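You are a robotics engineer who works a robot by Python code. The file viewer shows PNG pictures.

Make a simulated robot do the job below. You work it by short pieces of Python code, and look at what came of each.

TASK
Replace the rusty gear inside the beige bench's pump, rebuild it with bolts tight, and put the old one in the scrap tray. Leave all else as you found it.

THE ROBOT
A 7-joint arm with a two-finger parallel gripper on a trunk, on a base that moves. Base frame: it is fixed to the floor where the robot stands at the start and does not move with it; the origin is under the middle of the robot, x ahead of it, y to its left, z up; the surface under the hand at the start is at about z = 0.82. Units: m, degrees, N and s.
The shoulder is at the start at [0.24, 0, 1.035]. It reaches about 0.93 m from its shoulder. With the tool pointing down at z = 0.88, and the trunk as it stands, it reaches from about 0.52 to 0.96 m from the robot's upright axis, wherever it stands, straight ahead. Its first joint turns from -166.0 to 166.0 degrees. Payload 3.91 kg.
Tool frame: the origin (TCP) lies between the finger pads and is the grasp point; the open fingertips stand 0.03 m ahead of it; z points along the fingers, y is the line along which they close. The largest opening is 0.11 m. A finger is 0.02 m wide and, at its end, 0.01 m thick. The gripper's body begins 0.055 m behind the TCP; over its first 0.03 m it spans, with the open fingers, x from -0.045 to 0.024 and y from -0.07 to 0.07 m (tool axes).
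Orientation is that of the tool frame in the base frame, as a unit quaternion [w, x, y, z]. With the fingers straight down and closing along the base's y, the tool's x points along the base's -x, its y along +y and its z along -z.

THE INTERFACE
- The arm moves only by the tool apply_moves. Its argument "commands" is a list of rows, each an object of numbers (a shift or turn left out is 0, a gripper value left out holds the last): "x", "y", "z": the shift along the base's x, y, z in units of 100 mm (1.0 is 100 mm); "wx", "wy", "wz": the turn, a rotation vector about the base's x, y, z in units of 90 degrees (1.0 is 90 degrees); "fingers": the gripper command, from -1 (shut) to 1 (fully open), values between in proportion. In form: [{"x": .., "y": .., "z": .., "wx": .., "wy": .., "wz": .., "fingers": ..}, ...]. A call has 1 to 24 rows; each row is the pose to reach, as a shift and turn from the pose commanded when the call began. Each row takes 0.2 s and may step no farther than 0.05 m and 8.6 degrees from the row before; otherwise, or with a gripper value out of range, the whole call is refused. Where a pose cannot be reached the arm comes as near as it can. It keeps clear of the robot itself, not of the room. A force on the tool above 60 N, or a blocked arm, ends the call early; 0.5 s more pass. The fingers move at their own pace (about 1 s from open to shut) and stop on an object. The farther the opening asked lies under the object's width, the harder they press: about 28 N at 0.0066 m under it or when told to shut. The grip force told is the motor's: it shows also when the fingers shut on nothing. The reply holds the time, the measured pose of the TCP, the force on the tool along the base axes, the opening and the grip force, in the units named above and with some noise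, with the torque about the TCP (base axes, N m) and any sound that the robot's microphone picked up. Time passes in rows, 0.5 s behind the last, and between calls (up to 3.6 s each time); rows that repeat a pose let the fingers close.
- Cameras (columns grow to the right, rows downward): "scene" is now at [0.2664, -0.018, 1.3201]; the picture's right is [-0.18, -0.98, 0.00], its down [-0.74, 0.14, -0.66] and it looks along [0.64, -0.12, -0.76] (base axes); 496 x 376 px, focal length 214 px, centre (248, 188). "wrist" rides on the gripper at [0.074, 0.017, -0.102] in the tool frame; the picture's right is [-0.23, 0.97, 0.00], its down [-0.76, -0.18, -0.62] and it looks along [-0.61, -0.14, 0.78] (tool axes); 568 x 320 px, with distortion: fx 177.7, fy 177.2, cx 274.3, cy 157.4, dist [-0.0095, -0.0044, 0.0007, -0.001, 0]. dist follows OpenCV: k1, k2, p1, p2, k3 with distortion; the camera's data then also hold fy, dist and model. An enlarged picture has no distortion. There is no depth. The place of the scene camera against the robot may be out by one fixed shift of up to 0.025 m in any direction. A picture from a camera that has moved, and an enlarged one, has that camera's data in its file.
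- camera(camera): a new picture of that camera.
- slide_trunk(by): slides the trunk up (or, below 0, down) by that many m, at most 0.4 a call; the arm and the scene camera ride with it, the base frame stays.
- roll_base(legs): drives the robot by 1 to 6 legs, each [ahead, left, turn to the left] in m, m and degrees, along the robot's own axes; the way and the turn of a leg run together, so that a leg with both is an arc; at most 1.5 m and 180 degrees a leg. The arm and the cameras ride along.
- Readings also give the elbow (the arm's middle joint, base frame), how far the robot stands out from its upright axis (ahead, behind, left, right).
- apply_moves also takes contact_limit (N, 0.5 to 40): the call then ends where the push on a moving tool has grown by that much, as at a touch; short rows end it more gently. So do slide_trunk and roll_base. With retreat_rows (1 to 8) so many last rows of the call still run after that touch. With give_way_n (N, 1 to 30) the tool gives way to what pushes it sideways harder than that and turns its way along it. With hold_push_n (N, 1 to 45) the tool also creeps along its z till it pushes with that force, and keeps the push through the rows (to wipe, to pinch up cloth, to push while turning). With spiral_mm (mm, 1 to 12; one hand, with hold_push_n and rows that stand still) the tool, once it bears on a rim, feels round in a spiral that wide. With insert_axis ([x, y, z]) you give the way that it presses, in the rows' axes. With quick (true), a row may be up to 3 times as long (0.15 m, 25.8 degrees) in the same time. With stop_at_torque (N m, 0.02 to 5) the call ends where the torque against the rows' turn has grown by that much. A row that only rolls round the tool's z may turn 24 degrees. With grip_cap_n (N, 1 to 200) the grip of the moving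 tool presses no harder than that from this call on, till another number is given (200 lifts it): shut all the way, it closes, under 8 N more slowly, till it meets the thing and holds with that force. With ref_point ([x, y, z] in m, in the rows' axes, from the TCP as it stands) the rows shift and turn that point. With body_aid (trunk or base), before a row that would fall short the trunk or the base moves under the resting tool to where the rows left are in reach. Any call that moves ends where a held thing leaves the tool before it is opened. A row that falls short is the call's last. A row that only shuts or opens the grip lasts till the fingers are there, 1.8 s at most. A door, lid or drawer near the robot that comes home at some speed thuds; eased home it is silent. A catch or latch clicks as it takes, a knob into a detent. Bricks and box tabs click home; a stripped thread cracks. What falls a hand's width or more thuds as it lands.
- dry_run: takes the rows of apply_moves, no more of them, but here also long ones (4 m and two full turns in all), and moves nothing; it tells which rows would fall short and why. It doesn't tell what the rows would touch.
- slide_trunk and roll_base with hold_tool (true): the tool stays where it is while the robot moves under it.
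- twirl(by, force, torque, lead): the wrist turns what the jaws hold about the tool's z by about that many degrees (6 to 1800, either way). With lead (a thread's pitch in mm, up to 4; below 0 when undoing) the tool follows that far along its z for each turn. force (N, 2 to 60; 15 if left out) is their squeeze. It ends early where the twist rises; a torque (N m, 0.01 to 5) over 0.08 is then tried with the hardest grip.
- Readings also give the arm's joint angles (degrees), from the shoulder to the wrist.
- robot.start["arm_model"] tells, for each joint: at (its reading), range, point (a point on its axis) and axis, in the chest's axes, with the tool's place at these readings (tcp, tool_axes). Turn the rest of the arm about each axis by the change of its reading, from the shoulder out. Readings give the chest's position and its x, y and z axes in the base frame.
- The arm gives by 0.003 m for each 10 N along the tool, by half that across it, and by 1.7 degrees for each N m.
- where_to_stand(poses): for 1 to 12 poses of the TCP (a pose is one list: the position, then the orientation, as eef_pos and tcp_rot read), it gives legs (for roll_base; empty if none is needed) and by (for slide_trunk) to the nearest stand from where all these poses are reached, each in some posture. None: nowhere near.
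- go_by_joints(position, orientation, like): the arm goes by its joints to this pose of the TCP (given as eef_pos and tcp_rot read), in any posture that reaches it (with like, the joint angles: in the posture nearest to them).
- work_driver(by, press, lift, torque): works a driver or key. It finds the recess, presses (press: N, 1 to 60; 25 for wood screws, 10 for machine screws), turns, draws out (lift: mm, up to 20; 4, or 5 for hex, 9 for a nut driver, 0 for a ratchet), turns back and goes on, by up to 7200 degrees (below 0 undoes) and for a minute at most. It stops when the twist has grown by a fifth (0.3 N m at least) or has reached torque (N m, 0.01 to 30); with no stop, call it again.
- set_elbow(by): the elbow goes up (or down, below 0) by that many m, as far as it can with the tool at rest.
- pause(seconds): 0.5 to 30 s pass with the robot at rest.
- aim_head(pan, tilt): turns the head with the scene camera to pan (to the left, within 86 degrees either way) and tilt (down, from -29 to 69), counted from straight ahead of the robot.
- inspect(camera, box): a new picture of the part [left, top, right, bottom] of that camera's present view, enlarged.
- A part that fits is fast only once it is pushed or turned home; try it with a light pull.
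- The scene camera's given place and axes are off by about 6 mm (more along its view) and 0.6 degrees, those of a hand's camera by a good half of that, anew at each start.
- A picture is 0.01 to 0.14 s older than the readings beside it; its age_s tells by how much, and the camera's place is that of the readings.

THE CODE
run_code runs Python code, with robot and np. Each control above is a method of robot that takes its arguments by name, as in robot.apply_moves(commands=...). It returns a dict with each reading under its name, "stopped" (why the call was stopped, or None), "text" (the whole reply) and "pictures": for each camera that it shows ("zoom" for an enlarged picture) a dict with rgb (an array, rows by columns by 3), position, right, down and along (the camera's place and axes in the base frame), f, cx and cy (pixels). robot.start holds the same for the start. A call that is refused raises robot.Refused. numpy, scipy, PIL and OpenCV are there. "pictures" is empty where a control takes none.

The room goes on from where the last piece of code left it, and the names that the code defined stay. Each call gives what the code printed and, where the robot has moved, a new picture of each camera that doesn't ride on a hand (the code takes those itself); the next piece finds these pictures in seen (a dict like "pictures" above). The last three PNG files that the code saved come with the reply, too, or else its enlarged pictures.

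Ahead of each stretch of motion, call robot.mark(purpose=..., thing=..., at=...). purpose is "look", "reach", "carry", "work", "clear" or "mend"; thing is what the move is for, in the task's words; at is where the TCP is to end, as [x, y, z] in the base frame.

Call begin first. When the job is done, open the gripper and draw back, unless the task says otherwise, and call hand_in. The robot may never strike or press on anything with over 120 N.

Request:
begin()

```text
The code runs in /workdir/runs/start0.
clock: 0.0
eef_pos: [0.546, -0.0989, 1.1834]
tcp_rot: [0.0, 0.0, 1.0, 0.001]
force: [-0.4, -0.2, 1.1]
ft_torque: [0.0, 0.01, -0.01]
finger_gap: 0.1097
finger_force: 0.1
joint angles: [-46.7, 115.9, 48.4, 108.8, 48.0, 115.2, 98.2]
elbow: [0.4744, 0.2102, 1.2147]
trunk travel left (down, up): [-0.55, 0.132]
robot x, y, heading: [0.0022, 0.0, 0.1]
stands out: [0.59, 0.34, 0.34, 0.34]
chest position: [0.1405, 0.0, 1.035]
chest axes: [[1.0, 0.0, 0.0], [0.0, 1.0, 0.0], [0.0, 0.0, 1.0]]
head pan, tilt: [-10.6, 49.0]
at 0 s; pictures: scene
```

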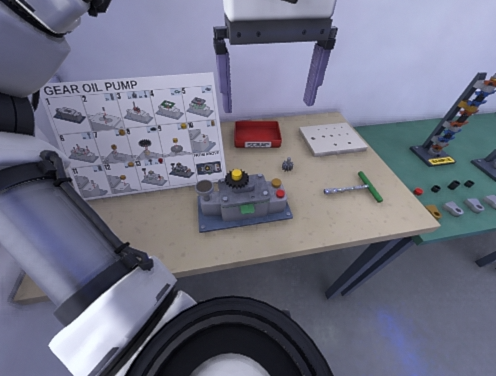

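```python
from PIL import Image
import cv2
print({k:(v if k not in('pictures',) else list(v)) for k,v in robot.start.items()})
def save(p,name,scale=1):
    im=Image.fromarray(np.asarray(p['rgb']).astype('uint8'))
    if scale!=1: im=im.resize((int(im.width*scale),int(im.height*scale)),Image.LANCZOS)
    im.save(name)
r=robot.inspect(camera='scene',box=[36,66,236,206])
print(r['text'])
p=r['pictures']['zoom']; print({k:(v if k!='rgb' else v.shape) for k,v in p.items()})
save(p,'sheet.png')
r=robot.inspect(camera='scene',box=[185,150,305,240]); save(r['pictures']['zoom'],'pump.png')
r=robot.inspect(camera='scene',box=[225,105,405,225]); save(r['pictures']['zoom'],'right.png')
```

```text
{'stopped': None, 'text': 'clock: 0.0\neef_pos: [0.546, -0.0989, 1.1834]\ntcp_rot: [0.0, 0.0, 1.0, 0.001]\nforce: [-0.4, -0.2, 1.1]\nft_torque: [0.0, 0.01, -0.01]\nfinger_gap: 0.1097\nfinger_force: 0.1\njoint angles: [-46.7, 115.9, 48.4, 108.8, 48.0, 115.2, 98.2]\nelbow: [0.4744, 0.2102, 1.2147]\ntrunk travel left (down, up): [-0.55, 0.132]\nrobot x, y, heading: [0.0022, 0.0, 0.1]\nstands out: [0.59, 0.34, 0.34, 0.34]\nchest position: [0.1405, 0.0, 1.035]\nchest axes: [[1.0, 0.0, 0.0], [0.0, 1.0, 0.0], [0.0, 0.0, 1.0]]\nhead pan, tilt: [-10.6, 49.0]', 'clock': 0.0, 'eef_pos': [0.546, -0.0989, 1.1834], 'tcp_rot': [0.0, 0.0, 1.0, 0.001], 'force': [-0.4, -0.2, 1.1], 'ft_torque': [0.0, 0.01, -0.01], 'finger_gap': 0.1097, 'finger_force': 0.1, 'joint angles': [-46.7, 115.9, 48.4, 108.8, 48.0, 115.2, 98.2], 'elbow': [0.4744, 0.2102, 1.2147], 'trunk travel left (down, up)': [-0.55, 0.132], 'robot x, y, heading': [0.0022, 0.0, 0.1], 'stands out': [0.59, 0.34, 0.34, 0.34], 'chest position': [0.1405, 0.0, 1.035], 'chest axes': [[1.0, 0.0, 0.0], [0.0, 1.0, 0.0], [0.0, 0.0, 1.0]], 'head pan, tilt': [-10.6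, 49.0], 'pictures': ['scene', 'wrist'], 'arm_model': {'at': [-46.67, 115.85, 48.41, 108.75, 48.05, 115.16, 98.19], 'range': [[-164.0, 164.0], [-66.0, 124.0], [-147.0, 147.0], [2.0, 147.0], [-164.0, 164.0], [-115.0, 115.0], [-172.0, 172.0]], 'point': [[0.1, 0.0, 0.1], [0.1, 0.0, 0.0], [0.1667, 0.0707, 0.0471], [0.3345, 0.2101, 0.1781], [0.3738, 0.1206, 0.2484], [0.4053, -0.0987, 0.3526], [0.4053, -0.0987, 0.2826]], 'axis': [[0.0, 0.0, -1.0], [0.7274, -0.6862, 0.0], [0.6175, 0.6546, 0.4361], [0.7067, -0.2182, -0.673], [0.1286, -0.8958, 0.4255], [0.9899, 0.1421, 0.0], [0.0, -0.0003, -1.0]], 'slides': [False, False, False, False, False, False, False], 'tcp': [0.4053, -0.0988, 0.1476], 'tool_axes': [[-1.0, 0.0004, 0.0], [0.0004, 1.0, -0.0003], [0.0, -0.0003, -1.0]]}}
2.48 times; it has an f, cx and cy of its own
{'position': array([ 0.2664, -0.018 ,  1.3201]), 'right': array([-0.1833, -0.9831,  0.    ]), 'down': array([-0.7423,  0.1384, -0.6557]), 'along': array([ 0.6446, -0.1202, -0.7551]), 'f': 529.9, 'cx': 525.8, 'cy': 317.0, 'age_s': 0.019, 'rgb': (376, 496, 3)}
at 0 s; pictures: sheet.png, pump.png, right.png
```

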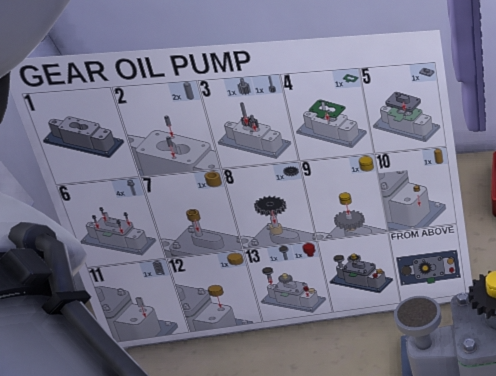

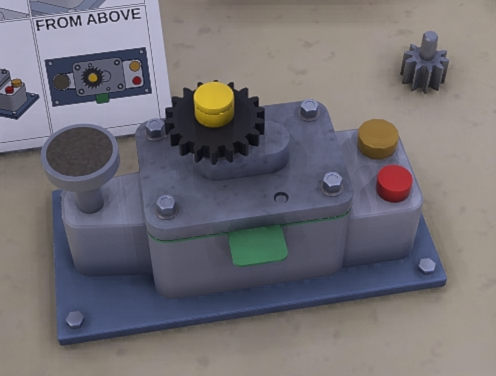

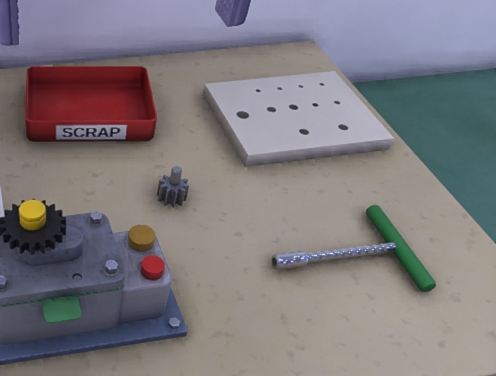

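```python
def zoom(box,name=None,cam='scene',scale=2):
    r=robot.inspect(camera=cam,box=box); p=r['pictures']['zoom']
    if name: save(p,name,scale)
    return p
zoom([75,85,155,145],'a.png'); zoom([140,78,220,138],'b.png'); zoom([55,125,135,185],'c.png')
```

```text
at 0 s; pictures: a.png, b.png, c.png
```

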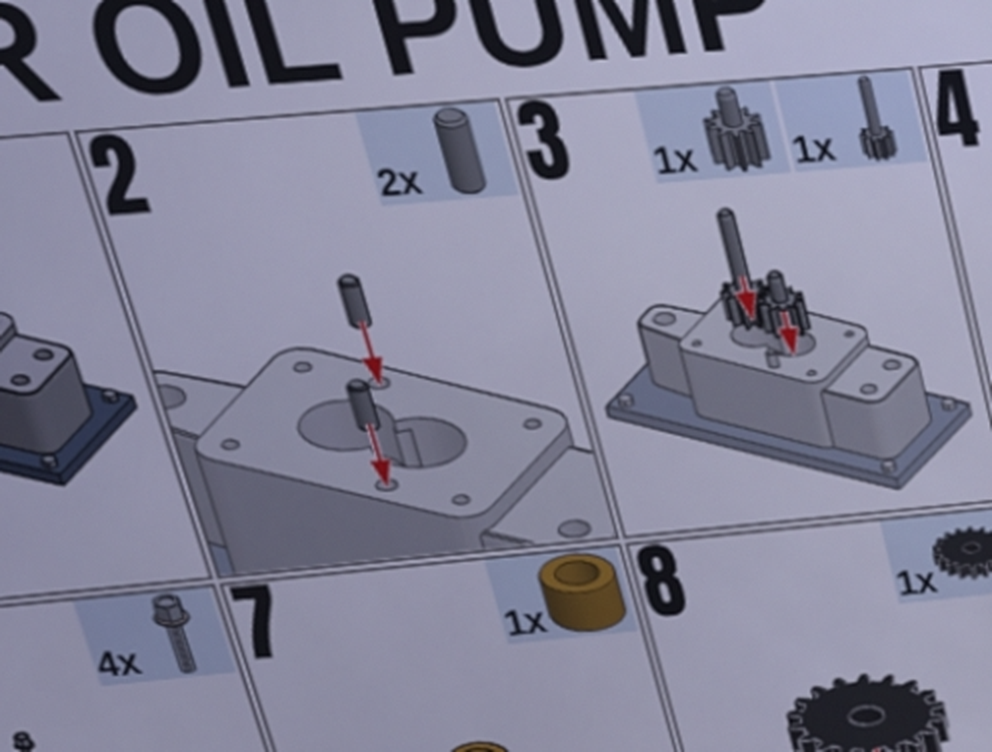

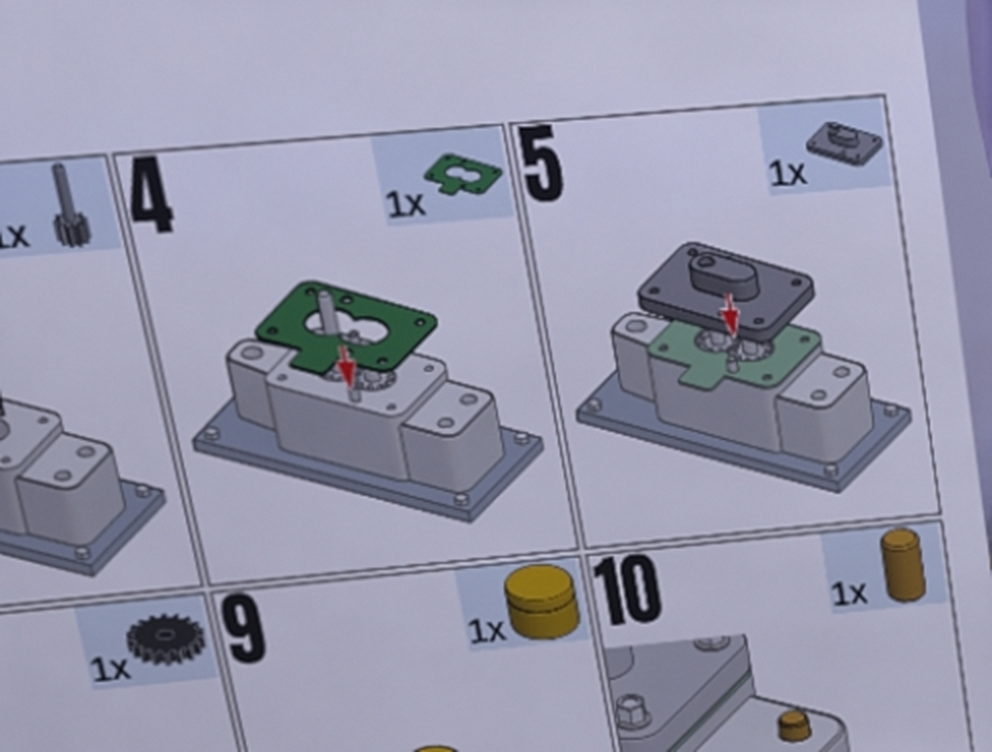

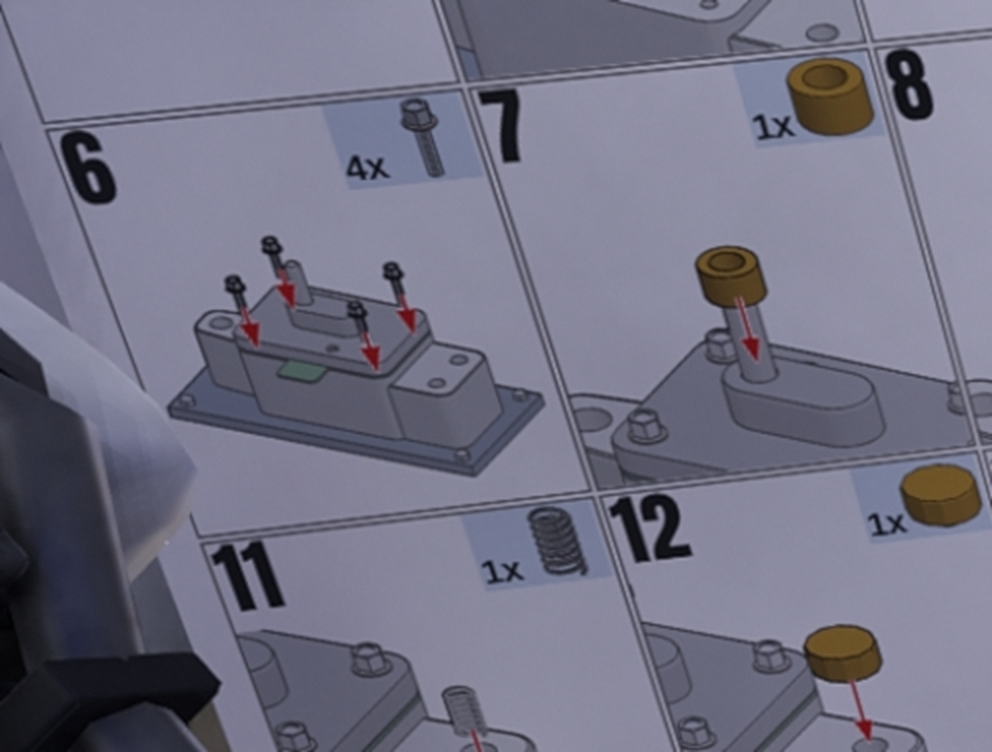

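```python
zoom([125,115,225,175],'a.png'); zoom([70,150,180,205],'b.png')
r=robot.camera(camera='wrist'); p=r['pictures']['wrist']; save(p,'c.png',2); print({k:(v if k!='rgb' else v.shape) for k,v in p.items()})
```

```text
{'position': array([ 0.4724, -0.0807,  1.2845]), 'right': array([ 0.2294,  0.9734, -0.0017]), 'down': array([ 0.7602, -0.1781,  0.6248]), 'along': array([ 0.6078, -0.1446, -0.7808]), 'f': 177.7, 'cx': 274.3, 'cy': 157.4, 'fy': 177.2, 'dist': array([-0.0095, -0.0044,  0.0007, -0.001 ,  0.    ]), 'model': 'radial', 'age_s': 0.037, 'rgb': (320, 568, 3)}
at 0 s; pictures: a.png, b.png, c.png
```

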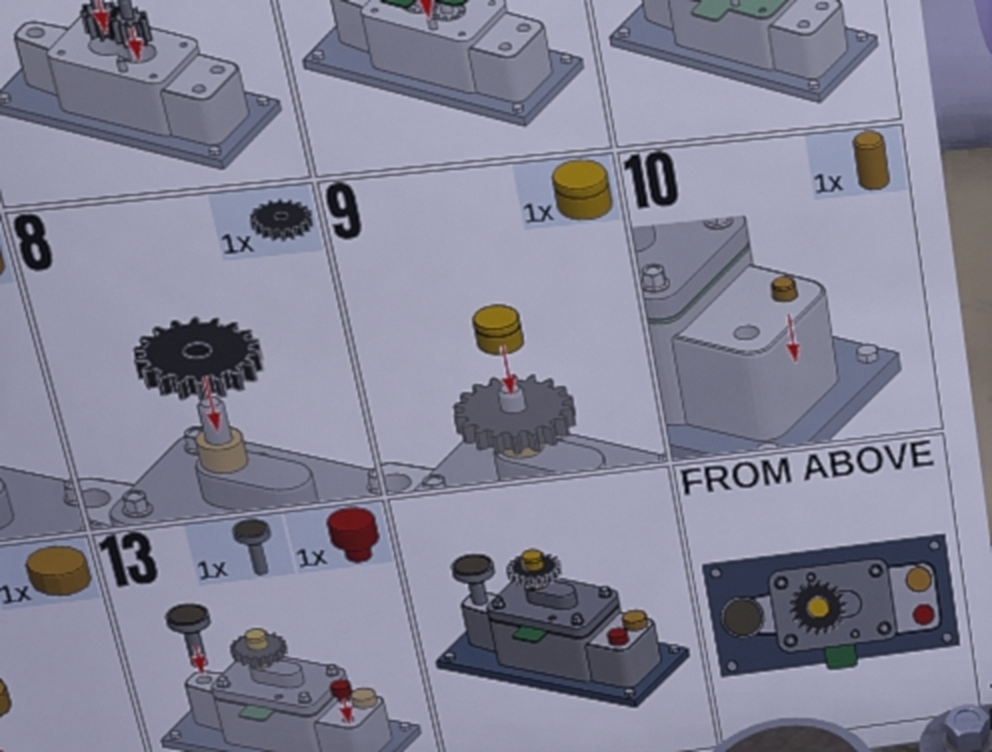

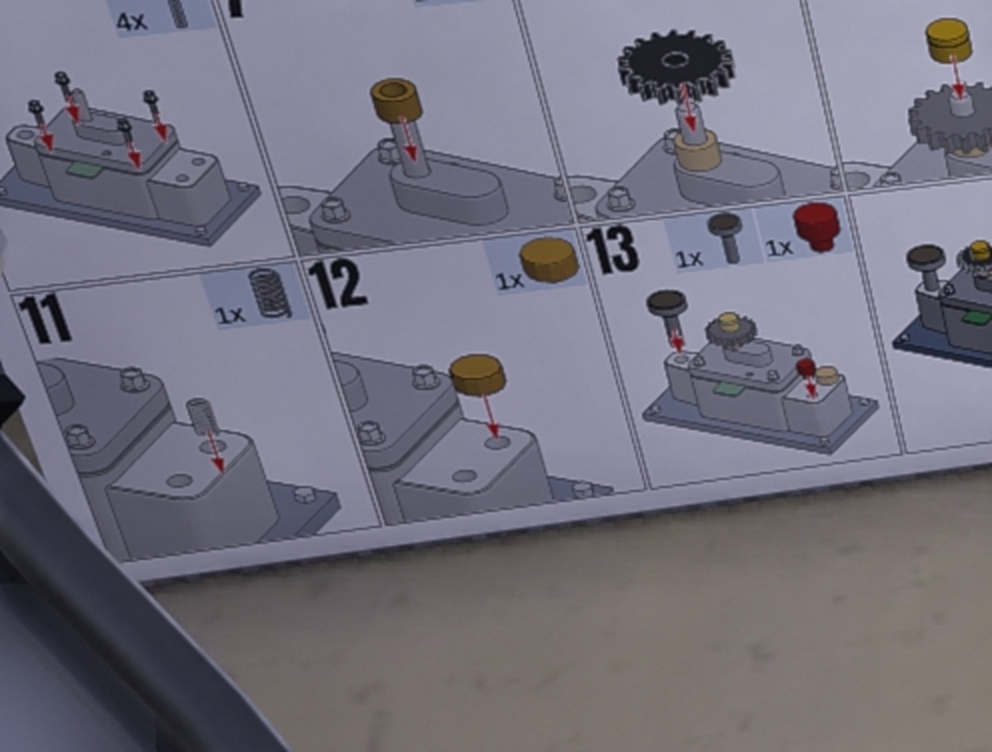

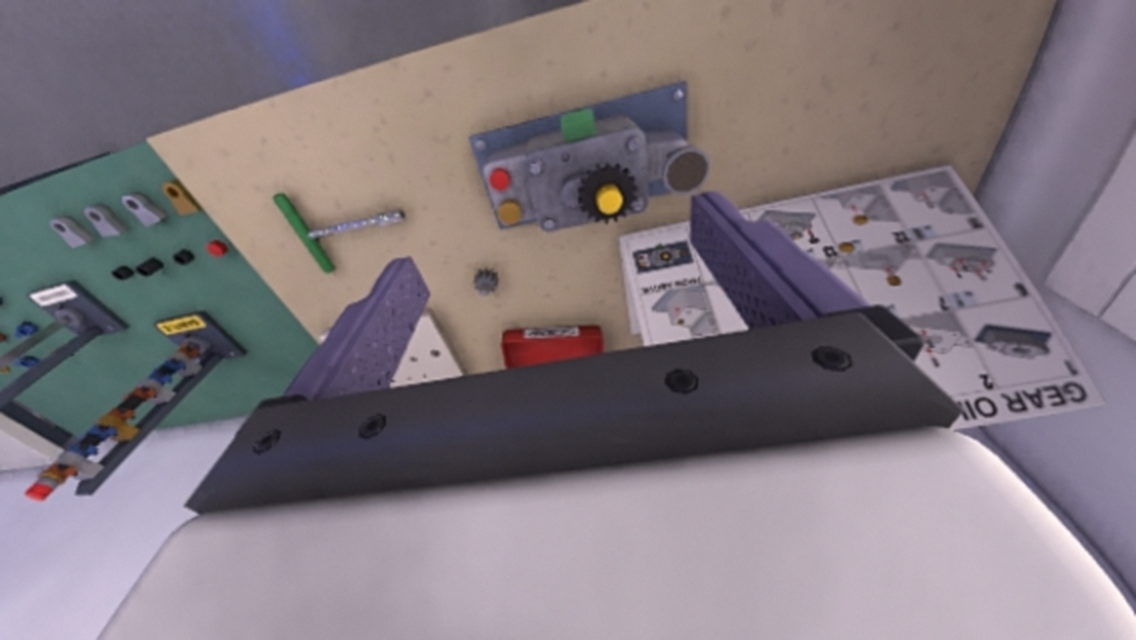

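```python
P={}
P['s_pump']=zoom([205,160,288,223],'a.png')
P['s_wr']=zoom([312,158,395,221],'b.png')
P['s_rack']=zoom([292,108,375,171],'c.png')
```

```text
at 0 s; pictures: a.png, b.png, c.png
```

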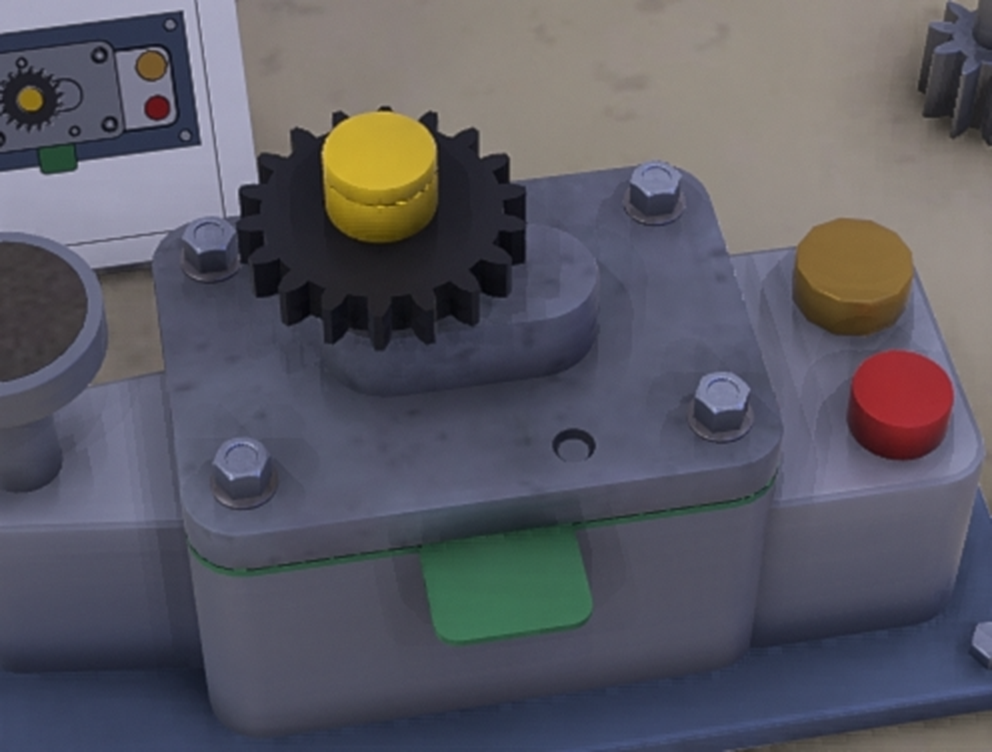

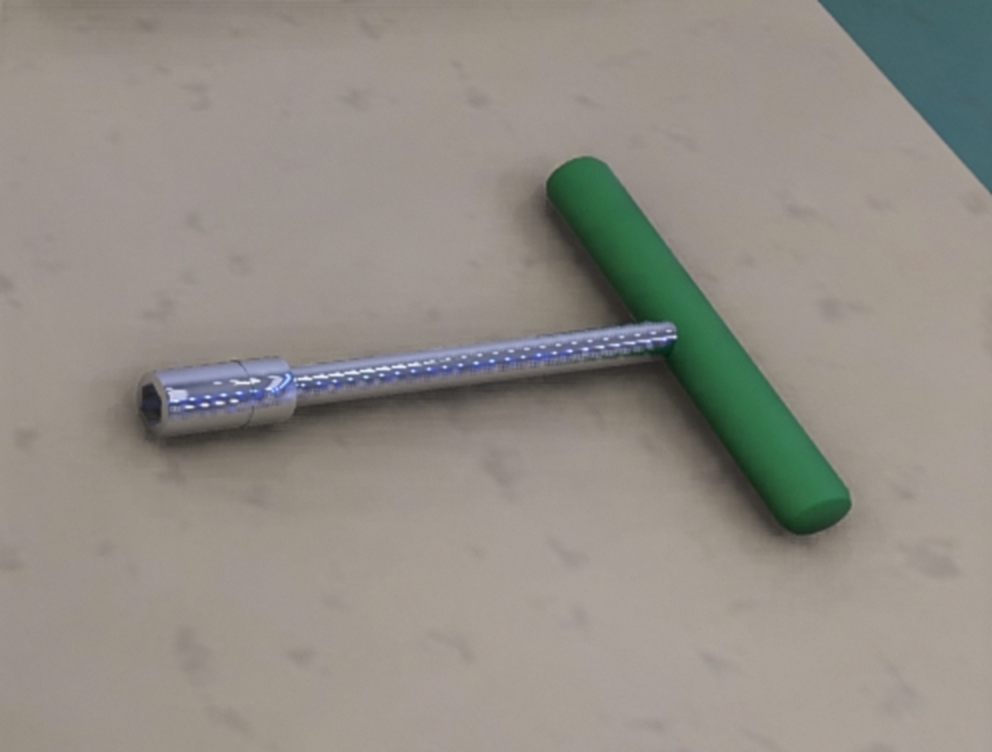

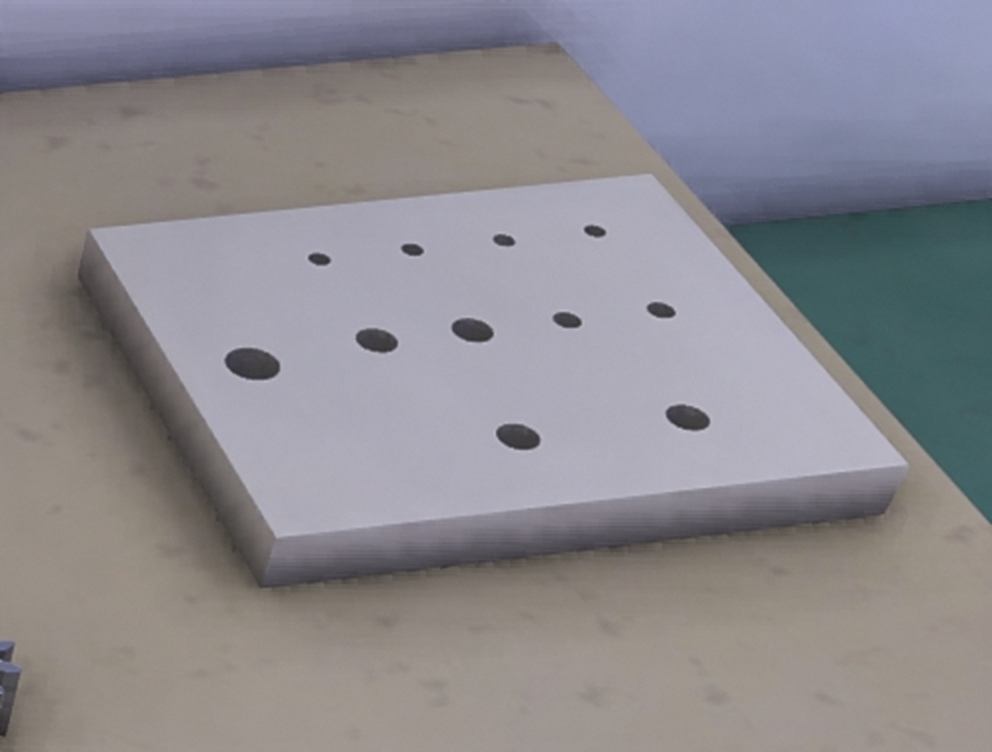

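```python
P['w_pump']=zoom([228,36,362,122],'a.png','wrist')
P['w_wr']=zoom([125,85,220,145],'b.png','wrist')
P['w_gear']=zoom([195,120,310,190],'c.png','wrist')
for k in P: print(k,{kk:(v if kk!='rgb' else v.shape) for kk,v in P[k].items()})
```

```text
s_pump {'position': array([ 0.2664, -0.018 ,  1.3201]), 'right': array([-0.1833, -0.9831,  0.    ]), 'down': array([-0.7423,  0.1384, -0.6557]), 'along': array([ 0.6446, -0.1202, -0.7551]), 'f': 1275.2, 'cx': 257.0, 'cy': 167.1, 'age_s': 0.019, 'rgb': (376, 496, 3)}
s_wr {'position': array([ 0.2664, -0.018 ,  1.3201]), 'right': array([-0.1833, -0.9831,  0.    ]), 'down': array([-0.7423,  0.1384, -0.6557]), 'along': array([ 0.6446, -0.1202, -0.7551]), 'f': 1275.2, 'cx': -381.7, 'cy': 179.0, 'age_s': 0.019, 'rgb': (376, 496, 3)}
s_rack {'position': array([ 0.2664, -0.018 ,  1.3201]), 'right': array([-0.1833, -0.9831,  0.    ]), 'down': array([-0.7423,  0.1384, -0.6557]), 'along': array([ 0.6446, -0.1202, -0.7551]), 'f': 1275.2, 'cx': -262.3, 'cy': 477.5, 'age_s': 0.019, 'rgb': (376, 496, 3)}
w_pump {'position': array([ 0.4724, -0.0807,  1.2845]), 'right': array([ 0.2294,  0.9734, -0.0017]), 'down': array([ 0.7602, -0.1781,  0.6248]), 'along': array([ 0.6078, -0.1446, -0.7808]), 'f': 646.9, 'cx': 207.0, 'cy': 448.6, 'age_s': 0.037, 'rgb': (319, 568, 3)}
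w_wr {'position': array([ 0.4724, -0.0807,  1.2845]), 'right': array([ 0.2294,  0.9734, -0.0017]), 'down': array([ 0.7602, -0.1781,  0.6248]), 'along': array([ 0.6078, -0.1446, -0.7808]), 'f': 928.9, 'cx': 820.0, 'cy': 384.2, 'age_s': 0.037, 'rgb': (319, 568, 3)}
w_gear {'position': array([ 0.4724, -0.0807,  1.2845]), 'right': array([ 0.2294,  0.9734, -0.0017]), 'down': array([ 0.7602, -0.1781,  0.6248]), 'along': array([ 0.6078, -0.1446, -0.7808]), 'f': 806.2, 'cx': 382.8, 'cy': 170.5, 'age_s': 0.037, 'rgb': (319, 568, 3)}
at 0 s; pictures: a.png, b.png, c.png
```

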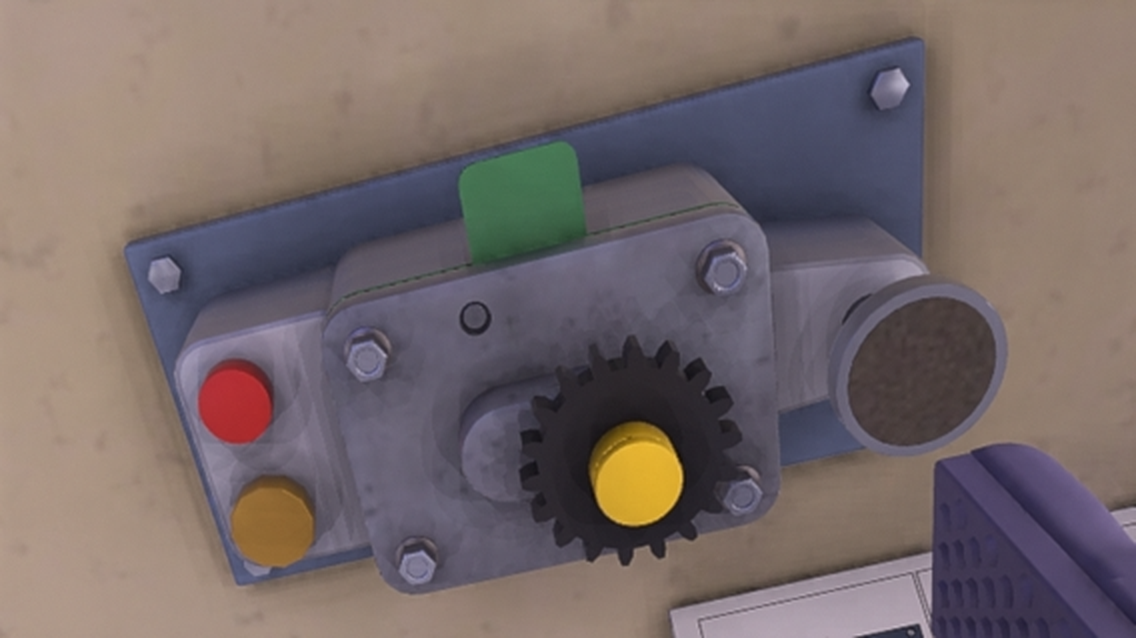

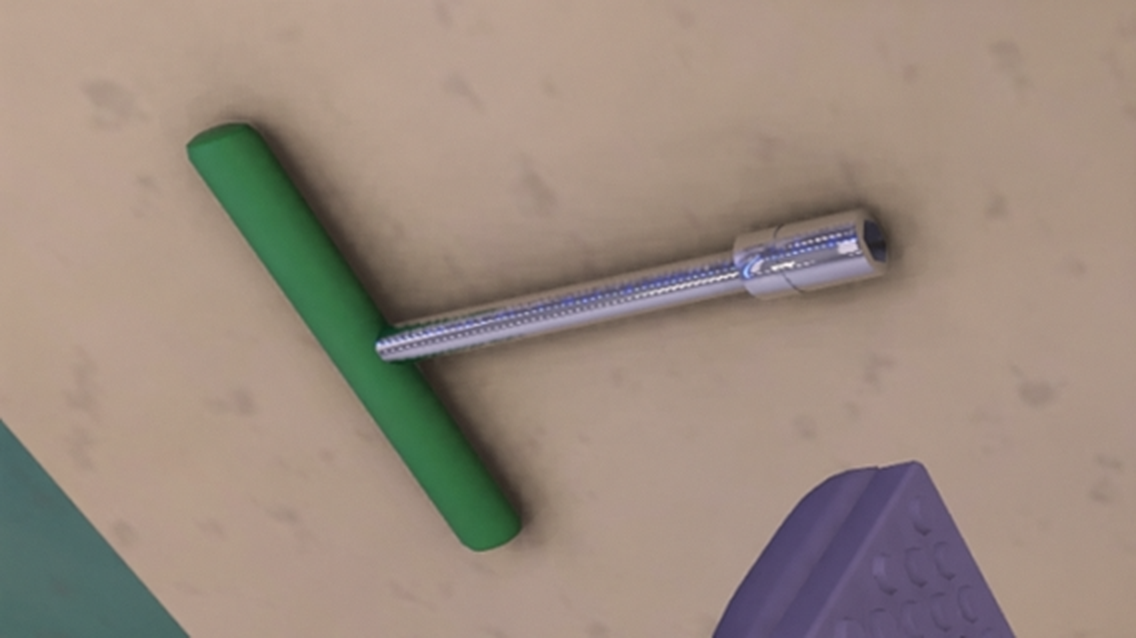

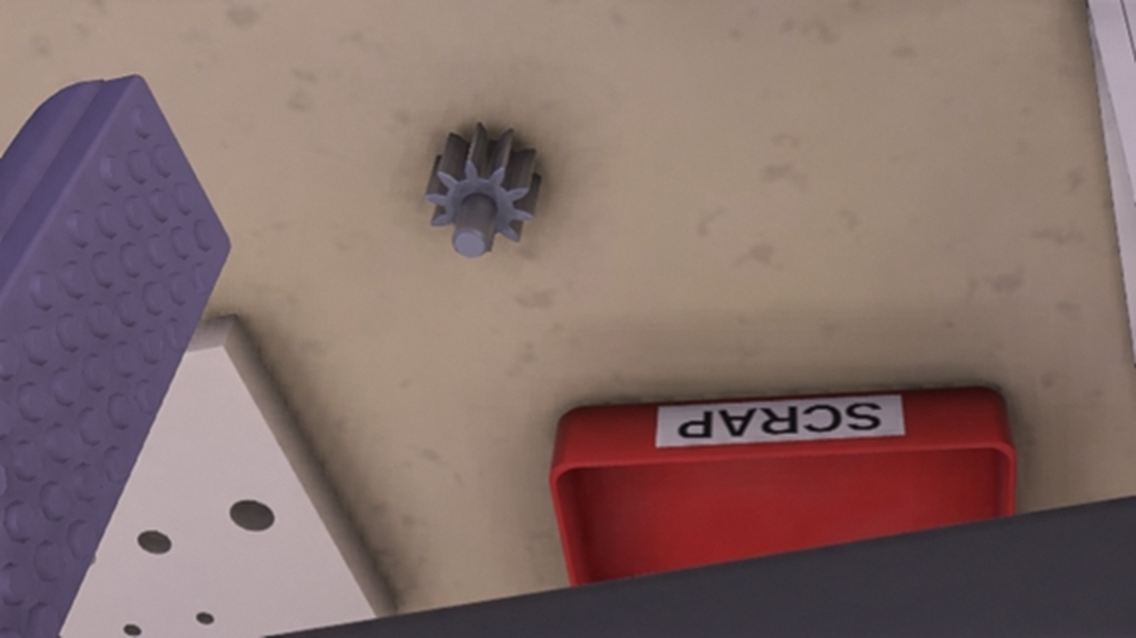

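```python
np.set_printoptions(precision=4,suppress=True,linewidth=160)
def ray(p,u,v,s=2):
    u=u/s; v=v/s
    x=(u-p['cx'])/p['f']; y=(v-p['cy'])/p.get('fy',p['f'])
    if p.get('dist') is not None:
        K=np.array([[p['f'],0,p['cx']],[0,p.get('fy',p['f']),p['cy']],[0,0,1.]])
        x,y=cv2.undistortPoints(np.array([[[u,v]]],float),K,np.array(p['dist']))[0,0]
    d=np.array(p['along'])+x*np.array(p['right'])+y*np.array(p['down'])
    return np.array(p['position']),d/np.linalg.norm(d)
def onz(p,u,v,z,s=2):
    o,d=ray(p,u,v,s); return o+d*(z-o[2])/d[2]
def tri(*rs):
    A=np.zeros((3,3));b=np.zeros(3)
    for o,d in rs:
        M=np.eye(3)-np.outer(d,d);A+=M;b+=M@o
    X=np.linalg.solve(A,b)
    return X,[round(1000*np.linalg.norm(np.cross(X-o,d)),1) for o,d in rs]
def proj(p,X,s=2):
    d=np.array(X)-np.array(p['position']); z=d@np.array(p['along'])
    return np.array([(d@np.array(p['right']))/z*p['f']+p['cx'],(d@np.array(p['down']))/z*p.get('fy',p['f'])+p['cy']])*s
pairs={'cap':('s_pump',380,151,'w_pump',638,483),
'bNL':('s_pump',241,457,'w_pump',725,272),'bNR':('s_pump',722,390,'w_pump',367,361),
'bFR':('s_pump',656,177,'w_pump',417,567),'bFL':('s_pump',208,235,'w_pump',742,496),
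'dowelhole':('s_pump',573,445,'w_pump',475,318),'red':('s_pump',902,387,'w_pump',235,408),'brass':('s_pump',853,255,'w_pump',272,526),
'sock':('s_wr',152,405,'w_wr',874,242),'hN':('s_wr',824,513,'w_wr',218,136),'junction':('s_wr',677,333,'w_wr',376,348)}
for k,(a,u,v,b,u2,v2) in pairs.items():
    print(k,*tri(ray(P[a],u,v),ray(P[b],u2,v2)))
for z in (0.82,0.83):
  print('z',z)
  for n,a,u,v in [('sock','w_wr',874,242),('hN','w_wr',218,136),('hF','w_wr',492,535),('sock','s_wr',152,405),('hN','s_wr',824,513),('hF','s_wr',574,175)]:
    print(n,a,onz(P[a],u,v,z))
```

```text
cap [ 0.5932 -0.0554  0.9925] [np.float64(1.2), np.float64(1.2)]
bNL [ 0.5661 -0.0237  0.9439] [np.float64(1.9), np.float64(1.9)]
bNR [ 0.5655 -0.1148  0.9447] [np.float64(0.6), np.float64(0.6)]
bFR [ 0.6215 -0.1147  0.9467] [np.float64(0.9), np.float64(0.9)]
bFL [ 0.6234 -0.0238  0.9443] [np.float64(2.1), np.float64(2.1)]
dowelhole [ 0.5641 -0.086   0.936 ] [np.float64(1.0), np.float64(1.0)]
red [ 0.574  -0.1549  0.9268] [np.float64(0.4), np.float64(0.4)]
brass [ 0.6067 -0.1537  0.9313] [np.float64(0.7), np.float64(0.7)]
sock [ 0.6039 -0.2992  0.862 ] [np.float64(0.2), np.float64(0.2)]
hN [ 0.5463 -0.4349  0.8614] [np.float64(0.5), np.float64(0.5)]
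junction [ 0.5998 -0.4296  0.865 ] [np.float64(0.2), np.float64(0.2)]
z 0.82
sock w_wr [ 0.6169 -0.3212  0.82  ]
hN w_wr [ 0.5536 -0.4688  0.82  ]
hF w_wr [ 0.6729 -0.4724  0.82  ]
sock s_wr [ 0.6348 -0.3247  0.82  ]
hN s_wr [ 0.5718 -0.4733  0.82  ]
hF s_wr [ 0.6914 -0.474   0.82  ]
z 0.83
sock w_wr [ 0.6138 -0.316   0.83  ]
hN w_wr [ 0.5518 -0.4605  0.83  ]
hF w_wr [ 0.6686 -0.464   0.83  ]
sock s_wr [ 0.6274 -0.3186  0.83  ]
hN s_wr [ 0.5657 -0.4642  0.83  ]
hF s_wr [ 0.6829 -0.4649  0.83  ]
at 0 s; pictures: none, as the robot has not moved
```

```python
P['s_fL']=zoom([195,60,278,123],'a.png'); P['s_fR']=zoom([270,55,353,118],'b.png')
tcp=np.array(robot.start['eef_pos'])
for sy,k in((1,'s_fL'),(-1,'s_fR')):
    for dx in(-.01,.01):
        for w in (0.055,0.065):
            print(k,dx,w,proj(P[k],tcp+[dx,sy*w,-0.03]))
P['w_f']=zoom([150,80,460,200],'c.png','wrist')
for sy in(1,-1):
    for dx in(-.01,.01):
        print('w',sy,dx,proj(P['w_f'],tcp+[dx,sy*0.055,-0.03]))
```

```text
s_fL -0.01 0.055 [431.4121 732.5939]
s_fL -0.01 0.065 [347.4665 741.1289]
s_fL 0.01 0.055 [410.034 645.123]
s_fL 0.01 0.065 [329.4481 652.9738]
s_fR -0.01 0.055 [417.4643 702.794 ]
s_fR -0.01 0.065 [493.9351 695.0189]
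s_fR 0.01 0.055 [362.4014 622.3519]
s_fR 0.01 0.065 [436.0861 615.1734]
w 1 -0.01 [688.7838 195.3726]
w 1 0.01 [689.0093 276.6641]
w -1 -0.01 [212.1593 297.8316]
w -1 0.01 [247.7431 363.6216]
at 0 s; pictures: a.png, b.png, c.png
```

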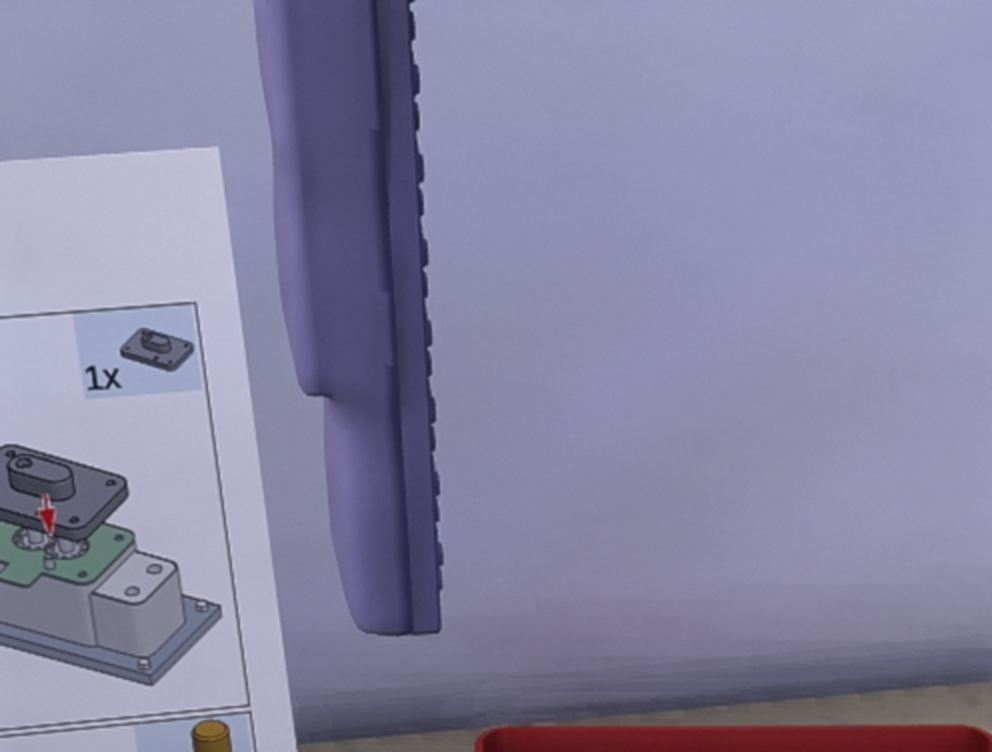

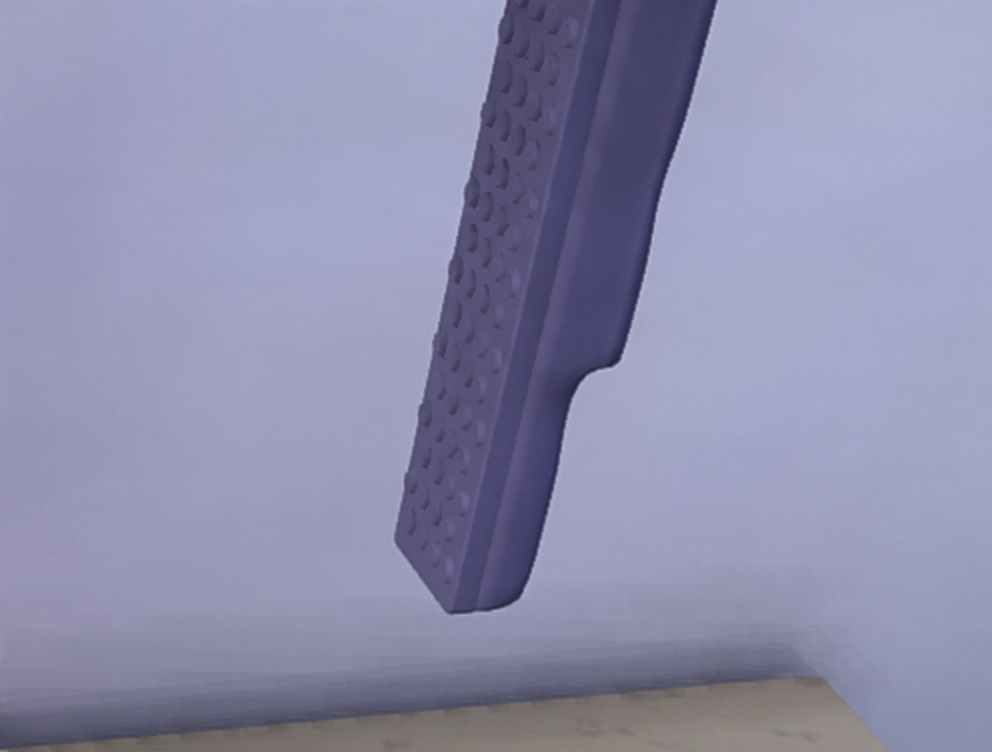

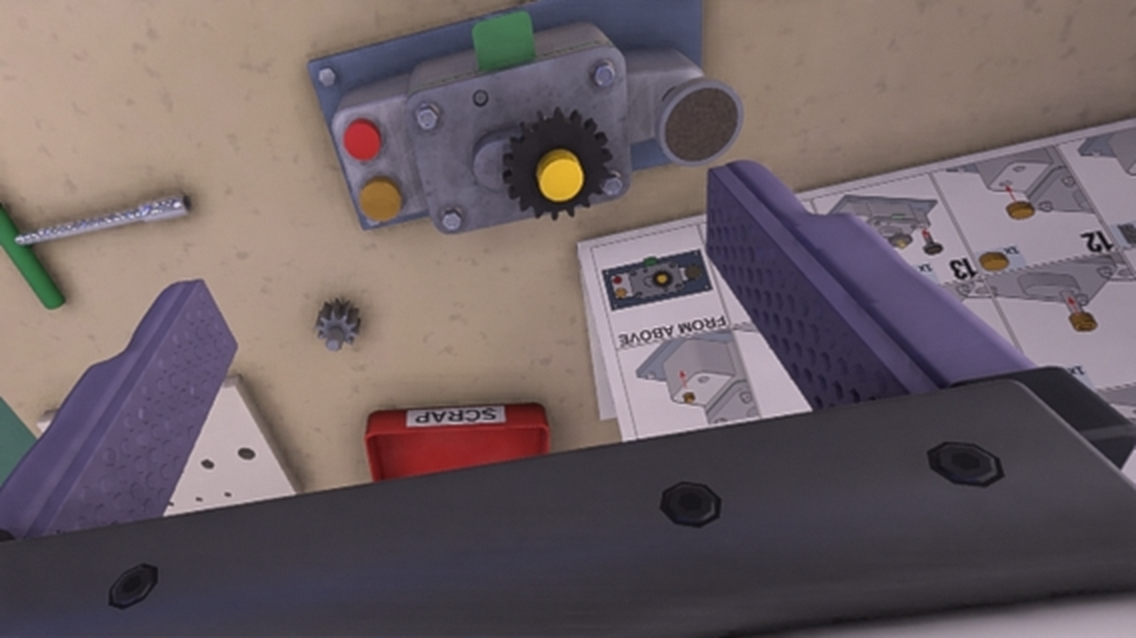

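```python
from scipy.spatial.transform import Rotation as Rot
from scipy.optimize import least_squares
def qR(q): return Rot.from_quat([q[1],q[2],q[3],q[0]])
def Rq(R): x,y,z,w=R.as_quat(); return [w,x,y,z]
CAL={'w':np.zeros(6),'s':np.zeros(6)}
def corr(p,cam,c=None):
    c=CAL[cam] if c is None else c
    M=np.array([p['right'],p['down'],p['along']],float).T
    U,_,Vt=np.linalg.svd(M); M=U@Vt
    q=dict(p)
    q['position']=np.array(p['position'])+(M@c[:3] if cam=='w' else c[:3])
    M2=M@Rot.from_rotvec(c[3:]).as_matrix()
    q['right'],q['down'],q['along']=M2.T
    return q
def C(k): return corr(P[k],k[0])
OBS=[]
for k,(a,u,v,b,u2,v2) in pairs.items(): OBS+= [(a,k,u,v),(b,k,u2,v2)]
ST={k:robot.start for k in P}
# fingertip corners: (picture, tool x sign, tool y sign, u, v)
FOBS=[('s_fL',1,1,440,632),('s_fR',1,-1,451,612),('s_fR',-1,-1,396,540),('w_f',1,1,708,170),('w_f',-1,1,707,249),('w_f',1,-1,203,280),('w_f',-1,-1,238,347)]
PTS={}; FG=np.zeros(3); ZP={}
def ba(verbose=True):
    global FG
    names=sorted({o[1] for o in OBS if sum(1 for q in OBS if q[1]==o[1])>1})
    X0=[tri(*[ray(C(a),u,v) for a,n,u,v in OBS if n==k])[0] for k in names]
    x0=np.r_[CAL['w'],CAL['s'],FG,np.ravel(X0)]
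    def res(x,show=False):
        cc={'w':x[:6],'s':x[6:12]}; fg=x[12:15]; X=dict(zip(names,x[15:].reshape(-1,3))); out=[]; cache={}
        def cam(a):
            if a not in cache: cache[a]=corr(P[a],a[0],cc[a[0]])
            return cache[a]
        def e(a,Xp,u,v):
            p=cam(a); d=np.linalg.norm(Xp-p['position']); sig=np.hypot(2.0,2*p['f']*0.0003/d)
            return (proj(p,Xp)-[u,v])/sig
        for a,n,u,v in OBS:
            if n in X:
                r=e(a,X[n],u,v); out+=list(r)
                if show and np.abs(r).max()>1.5: print(' res',a,n,r.round(1))
        for a,sx,sy,u,v in FOBS:
            s=ST[a]; Xp=np.array(s['eef_pos'])+qR(s['tcp_rot']).apply([sx*(0.01+fg[0]),sy*(s['finger_gap']/2+fg[1]),0.03+fg[2]])
            r=e(a,Xp,u,v); out+=list(r)
            if show and np.abs(r).max()>1.5: print(' fres',a,sx,sy,r.round(1))
        for n,(z,sg) in ZP.items(): out.append((X[n][2]-z)/sg)
        out+=list(x[:3]/[.0035,.0035,.006])+list(x[3:6]/np.radians(.4))+list(x[6:9]/.016)+list(x[9:12]/np.radians(.6))+list(fg/[.001,.001,.002])
        return np.array(out)
    s=least_squares(res,x0,x_scale=1e-3,loss='soft_l1',f_scale=2)
    x=s.x; CAL['w']=x[:6];CAL['s']=x[6:12];FG=x[12:15]
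    sd=np.sqrt(np.diag(np.linalg.inv(s.jac.T@s.jac)))
    PTS.update(dict(zip(names,x[15:].reshape(-1,3))))
    if verbose:
        res(x,True)
        print('cost',s.cost,'w',x[:3]*1e3,np.degrees(x[3:6]),'s',x[6:9]*1e3,np.degrees(x[9:12]),'fg',FG*1e3)
        for i,n in enumerate(names): print(n,PTS[n],(sd[15+3*i:18+3*i]*1e3).round(1))
ba()
```

```text
cost 4.344725290090808 w [-1.1141  3.6012  7.382 ] [-0.0347  0.1661  0.1359] s [ -0.2862   5.4249 -12.2551] [ 0.1216  0.6519 -0.1413] fg [-0.7621  0.5332 -0.0693]
bFL [ 0.6422 -0.0229  0.9135] [3.5 2.  6.7]
bFR [ 0.6417 -0.1202  0.9139] [3.6 1.5 6.7]
bNL [ 0.5799 -0.0227  0.9151] [2.3 1.8 6.2]
bNR [ 0.5802 -0.1196  0.9144] [2.4 1.3 6.2]
brass [ 0.6253 -0.1618  0.8984] [3.4 2.1 7. ]
cap [ 0.6107 -0.0563  0.9634] [2.5 1.3 5.2]
dowelhole [ 0.5784 -0.0889  0.9059] [2.4 1.2 6.4]
hN [ 0.5589 -0.459   0.829 ] [3.3 9.  9.4]
junction [ 0.6161 -0.4546  0.8316] [4.3 9.2 9.7]
red [ 0.5894 -0.1625  0.8953] [2.7 2.  6.8]
sock [ 0.6211 -0.3165  0.827 ] [4.1 5.7 9.4]
at 0 s; pictures: none, as the robot has not moved
```

```python
P['s_all']=robot.camera(camera='scene')['pictures']['scene']; ST['s_all']=robot.start
P['s_gear']=zoom([225,115,308,178],'a.png'); ST['s_gear']=robot.start
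zt=0.82
print('rack bottom corner',onz(C('s_rack'),263,585,zt))
b=onz(C('s_rack'),263,585,zt)
for h in (0.014,0.016,0.018,0.02): print(h,proj(C('s_rack'),b+[0,0,h]))
zr=zt+0.018
holes={'big':(252,363,225,280),'m1':(377,340,356,398),'m2':(472,329,452,494),'d1':(567,319,553,582),'d2':(661,310,647,676),'n1':(518,436,496,541),'n2':(688,417,666,710),'h1':(319,259,308,331),'h2':(412,249,401,424),'h3':(504,240,493,515),'h4':(595,231,584,606)}
for n,(u,v,u0,u1) in holes.items():
    X=onz(C('s_rack'),u,v,zr); d=(X-C('s_rack')['position'])@C('s_rack')['along']
    print(n,X,'dia~',round((u1-u0)/2/1275.2*d*1000/np.hypot(1,(u/2+262.3)/1275.2),1))
for n,u,v in[('c1',90,230),('c2',652,175),('c3',907,464),('c4',276,537)]: print(n,onz(C('s_rack'),u,v,zr))
print('table corner',onz(C('s_rack'),557,44,zt),onz(C('s_all'),440,226,zt,1),onz(C('s_all'),15,298,zt,1))
print('sheet bottom',onz(C('s_all'),226,179,zt,1),onz(C('s_all'),86,200,zt,1))
print('wrench',[onz(C('s_wr'),u,v,zt+.008) for u,v in[(152,405),(824,513),(574,175),(228,360),(232,428)]])
print('gear',onz(C('w_gear'),478,203,zt+.024))
print('tray',[onz(C('s_all'),u,v,zt+.025,1) for u,v in[(235,122),(278,121),(281,141),(234,143)]])
print(robot.where_to_stand(poses=[[0.9,-0.42,0.875,0,0,1,0],[0.58,-0.02,1.08,0,0,1,0],[0.58,-0.02,0.93,0,0,1,0]]))
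```

```text
rack bottom corner [ 0.7824 -0.3511  0.82  ]
0.014 [274.815  547.7166]
0.016 [276.5307 542.3027]
0.018 [278.2534 536.8666]
0.02 [279.9832 531.4079]
big [ 0.8622 -0.3757  0.838 ] dia~ 16.2
m1 [ 0.8667 -0.4189  0.838 ] dia~ 12.3
m2 [ 0.8669 -0.4508  0.838 ] dia~ 12.3
d1 [ 0.8666 -0.4828  0.838 ] dia~ 8.4
d2 [ 0.8659 -0.5145  0.838 ] dia~ 8.3
n1 [ 0.8138 -0.4405  0.838 ] dia~ 12.5
n2 [ 0.8134 -0.4956  0.838 ] dia~ 12.0
h1 [ 0.9113 -0.4187  0.838 ] dia~ 7.0
h2 [ 0.9113 -0.4509  0.838 ] dia~ 7.0
h3 [ 0.9109 -0.4828  0.838 ] dia~ 6.7
h4 [ 0.9106 -0.5148  0.838 ] dia~ 6.6
c1 [ 0.9399 -0.3513  0.838 ]
c2 [ 0.9381 -0.5496  0.838 ]
c3 [ 0.7809 -0.5487  0.838 ]
c4 [ 0.7824 -0.3504  0.838 ]
table corner [ 1.0519 -0.5782  0.82  ] [ 0.4601 -0.5732  0.82  ] [0.4732 0.4336 0.82  ]
sheet bottom [ 0.7323 -0.0369  0.82  ] [0.7217 0.3666 0.82  ]
wrench [array([ 0.6204, -0.3158,  0.828 ]), array([ 0.5596, -0.4604,  0.828 ]), array([ 0.6755, -0.4618,  0.828 ]), array([ 0.6308, -0.3409,  0.828 ]), array([ 0.6099, -0.3321,  0.828 ])]
gear [ 0.7428 -0.2407  0.844 ]
tray [array([ 1.0088, -0.1082,  0.845 ]), array([ 0.9865, -0.2771,  0.845 ]), array([ 0.8588, -0.2512,  0.845 ]), array([ 0.8767, -0.0846,  0.845 ])]
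{'stopped': None, 'text': 'legs: [[0.15, -0.225, 0.0]]\nby: 0.0', 'legs': [[0.15, -0.225, 0.0]], 'by': 0.0, 'pictures': {}}
at 0 s; pictures: scene, a.png
```

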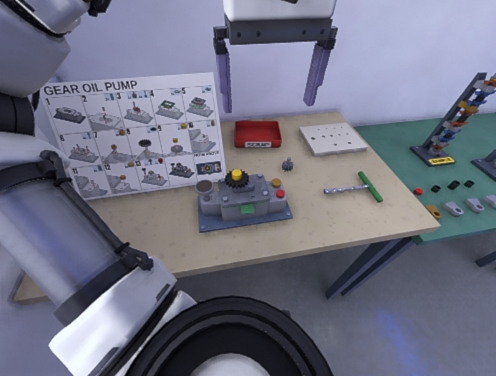

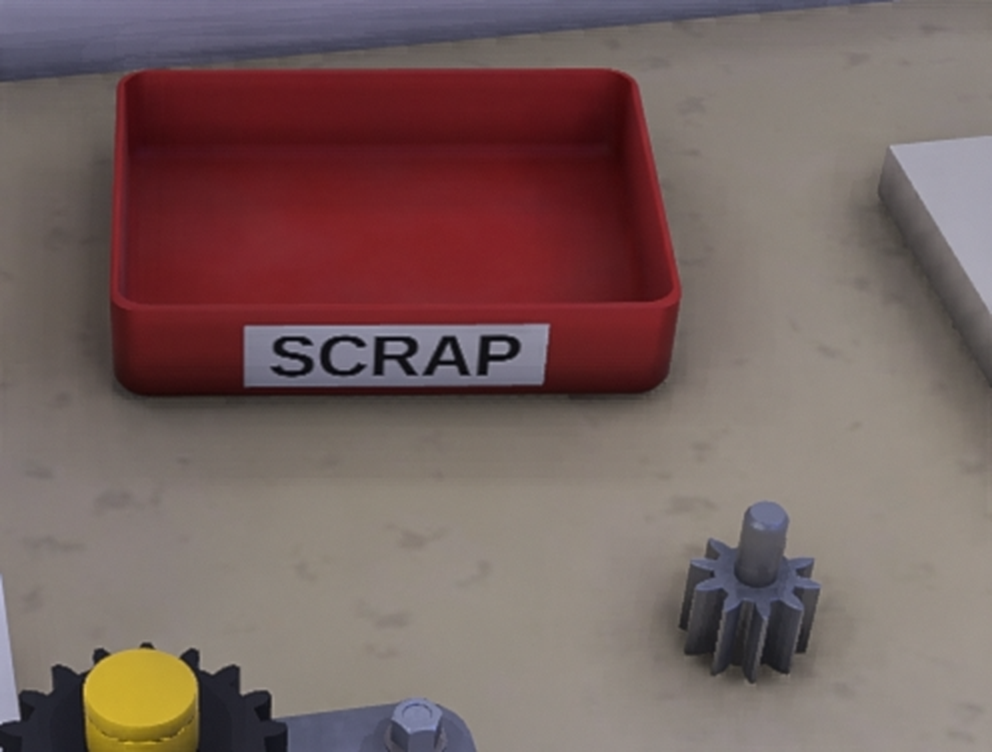

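```python
R0=qR([0,0,1,0])
def Rz(a): return Rot.from_euler('z',a,degrees=True)
def down(yaw): return Rz(yaw)*R0
def row(p0,R0_,p,R,f=None):
    d=(np.array(p)-p0)*10; w=(R*R0_.inv()).as_rotvec()/(np.pi/2)
    r=dict(x=d[0],y=d[1],z=d[2],wx=w[0],wy=w[1],wz=w[2])
    if f is not None: r['fingers']=f
    return {k:float(v) for k,v in r.items()}
sh=np.array([0.04,-0.28,0])
p0=np.array(robot.start['eef_pos'])
tg=[([0.611,-0.056,1.05],90),([0.611,-0.056,0.98],90),([0.58,-0.12,0.935],90),([0.58,-0.023,0.935],90),([0.58,-0.023,1.09],0),([0.58,-0.12,1.09],0),([0.91,-0.42,0.92],90),([0.91,-0.515,0.92],90),([0.91,-0.515,0.87],90),([0.92,-0.18,0.92],90),([0.74,-0.24,0.88],90),([0.62,-0.40,0.86],90),([0.56,-0.25,0.86],90)]
r=robot.dry_run(commands=[row(p0,R0,np.array(t)-sh,down(y)) for t,y in tg]); print(r)
```

```text
{'stopped': None, 'text': 'every row is in reach', 'every row is in reach': '', 'pictures': {}}
at 0 s; pictures: scene
```

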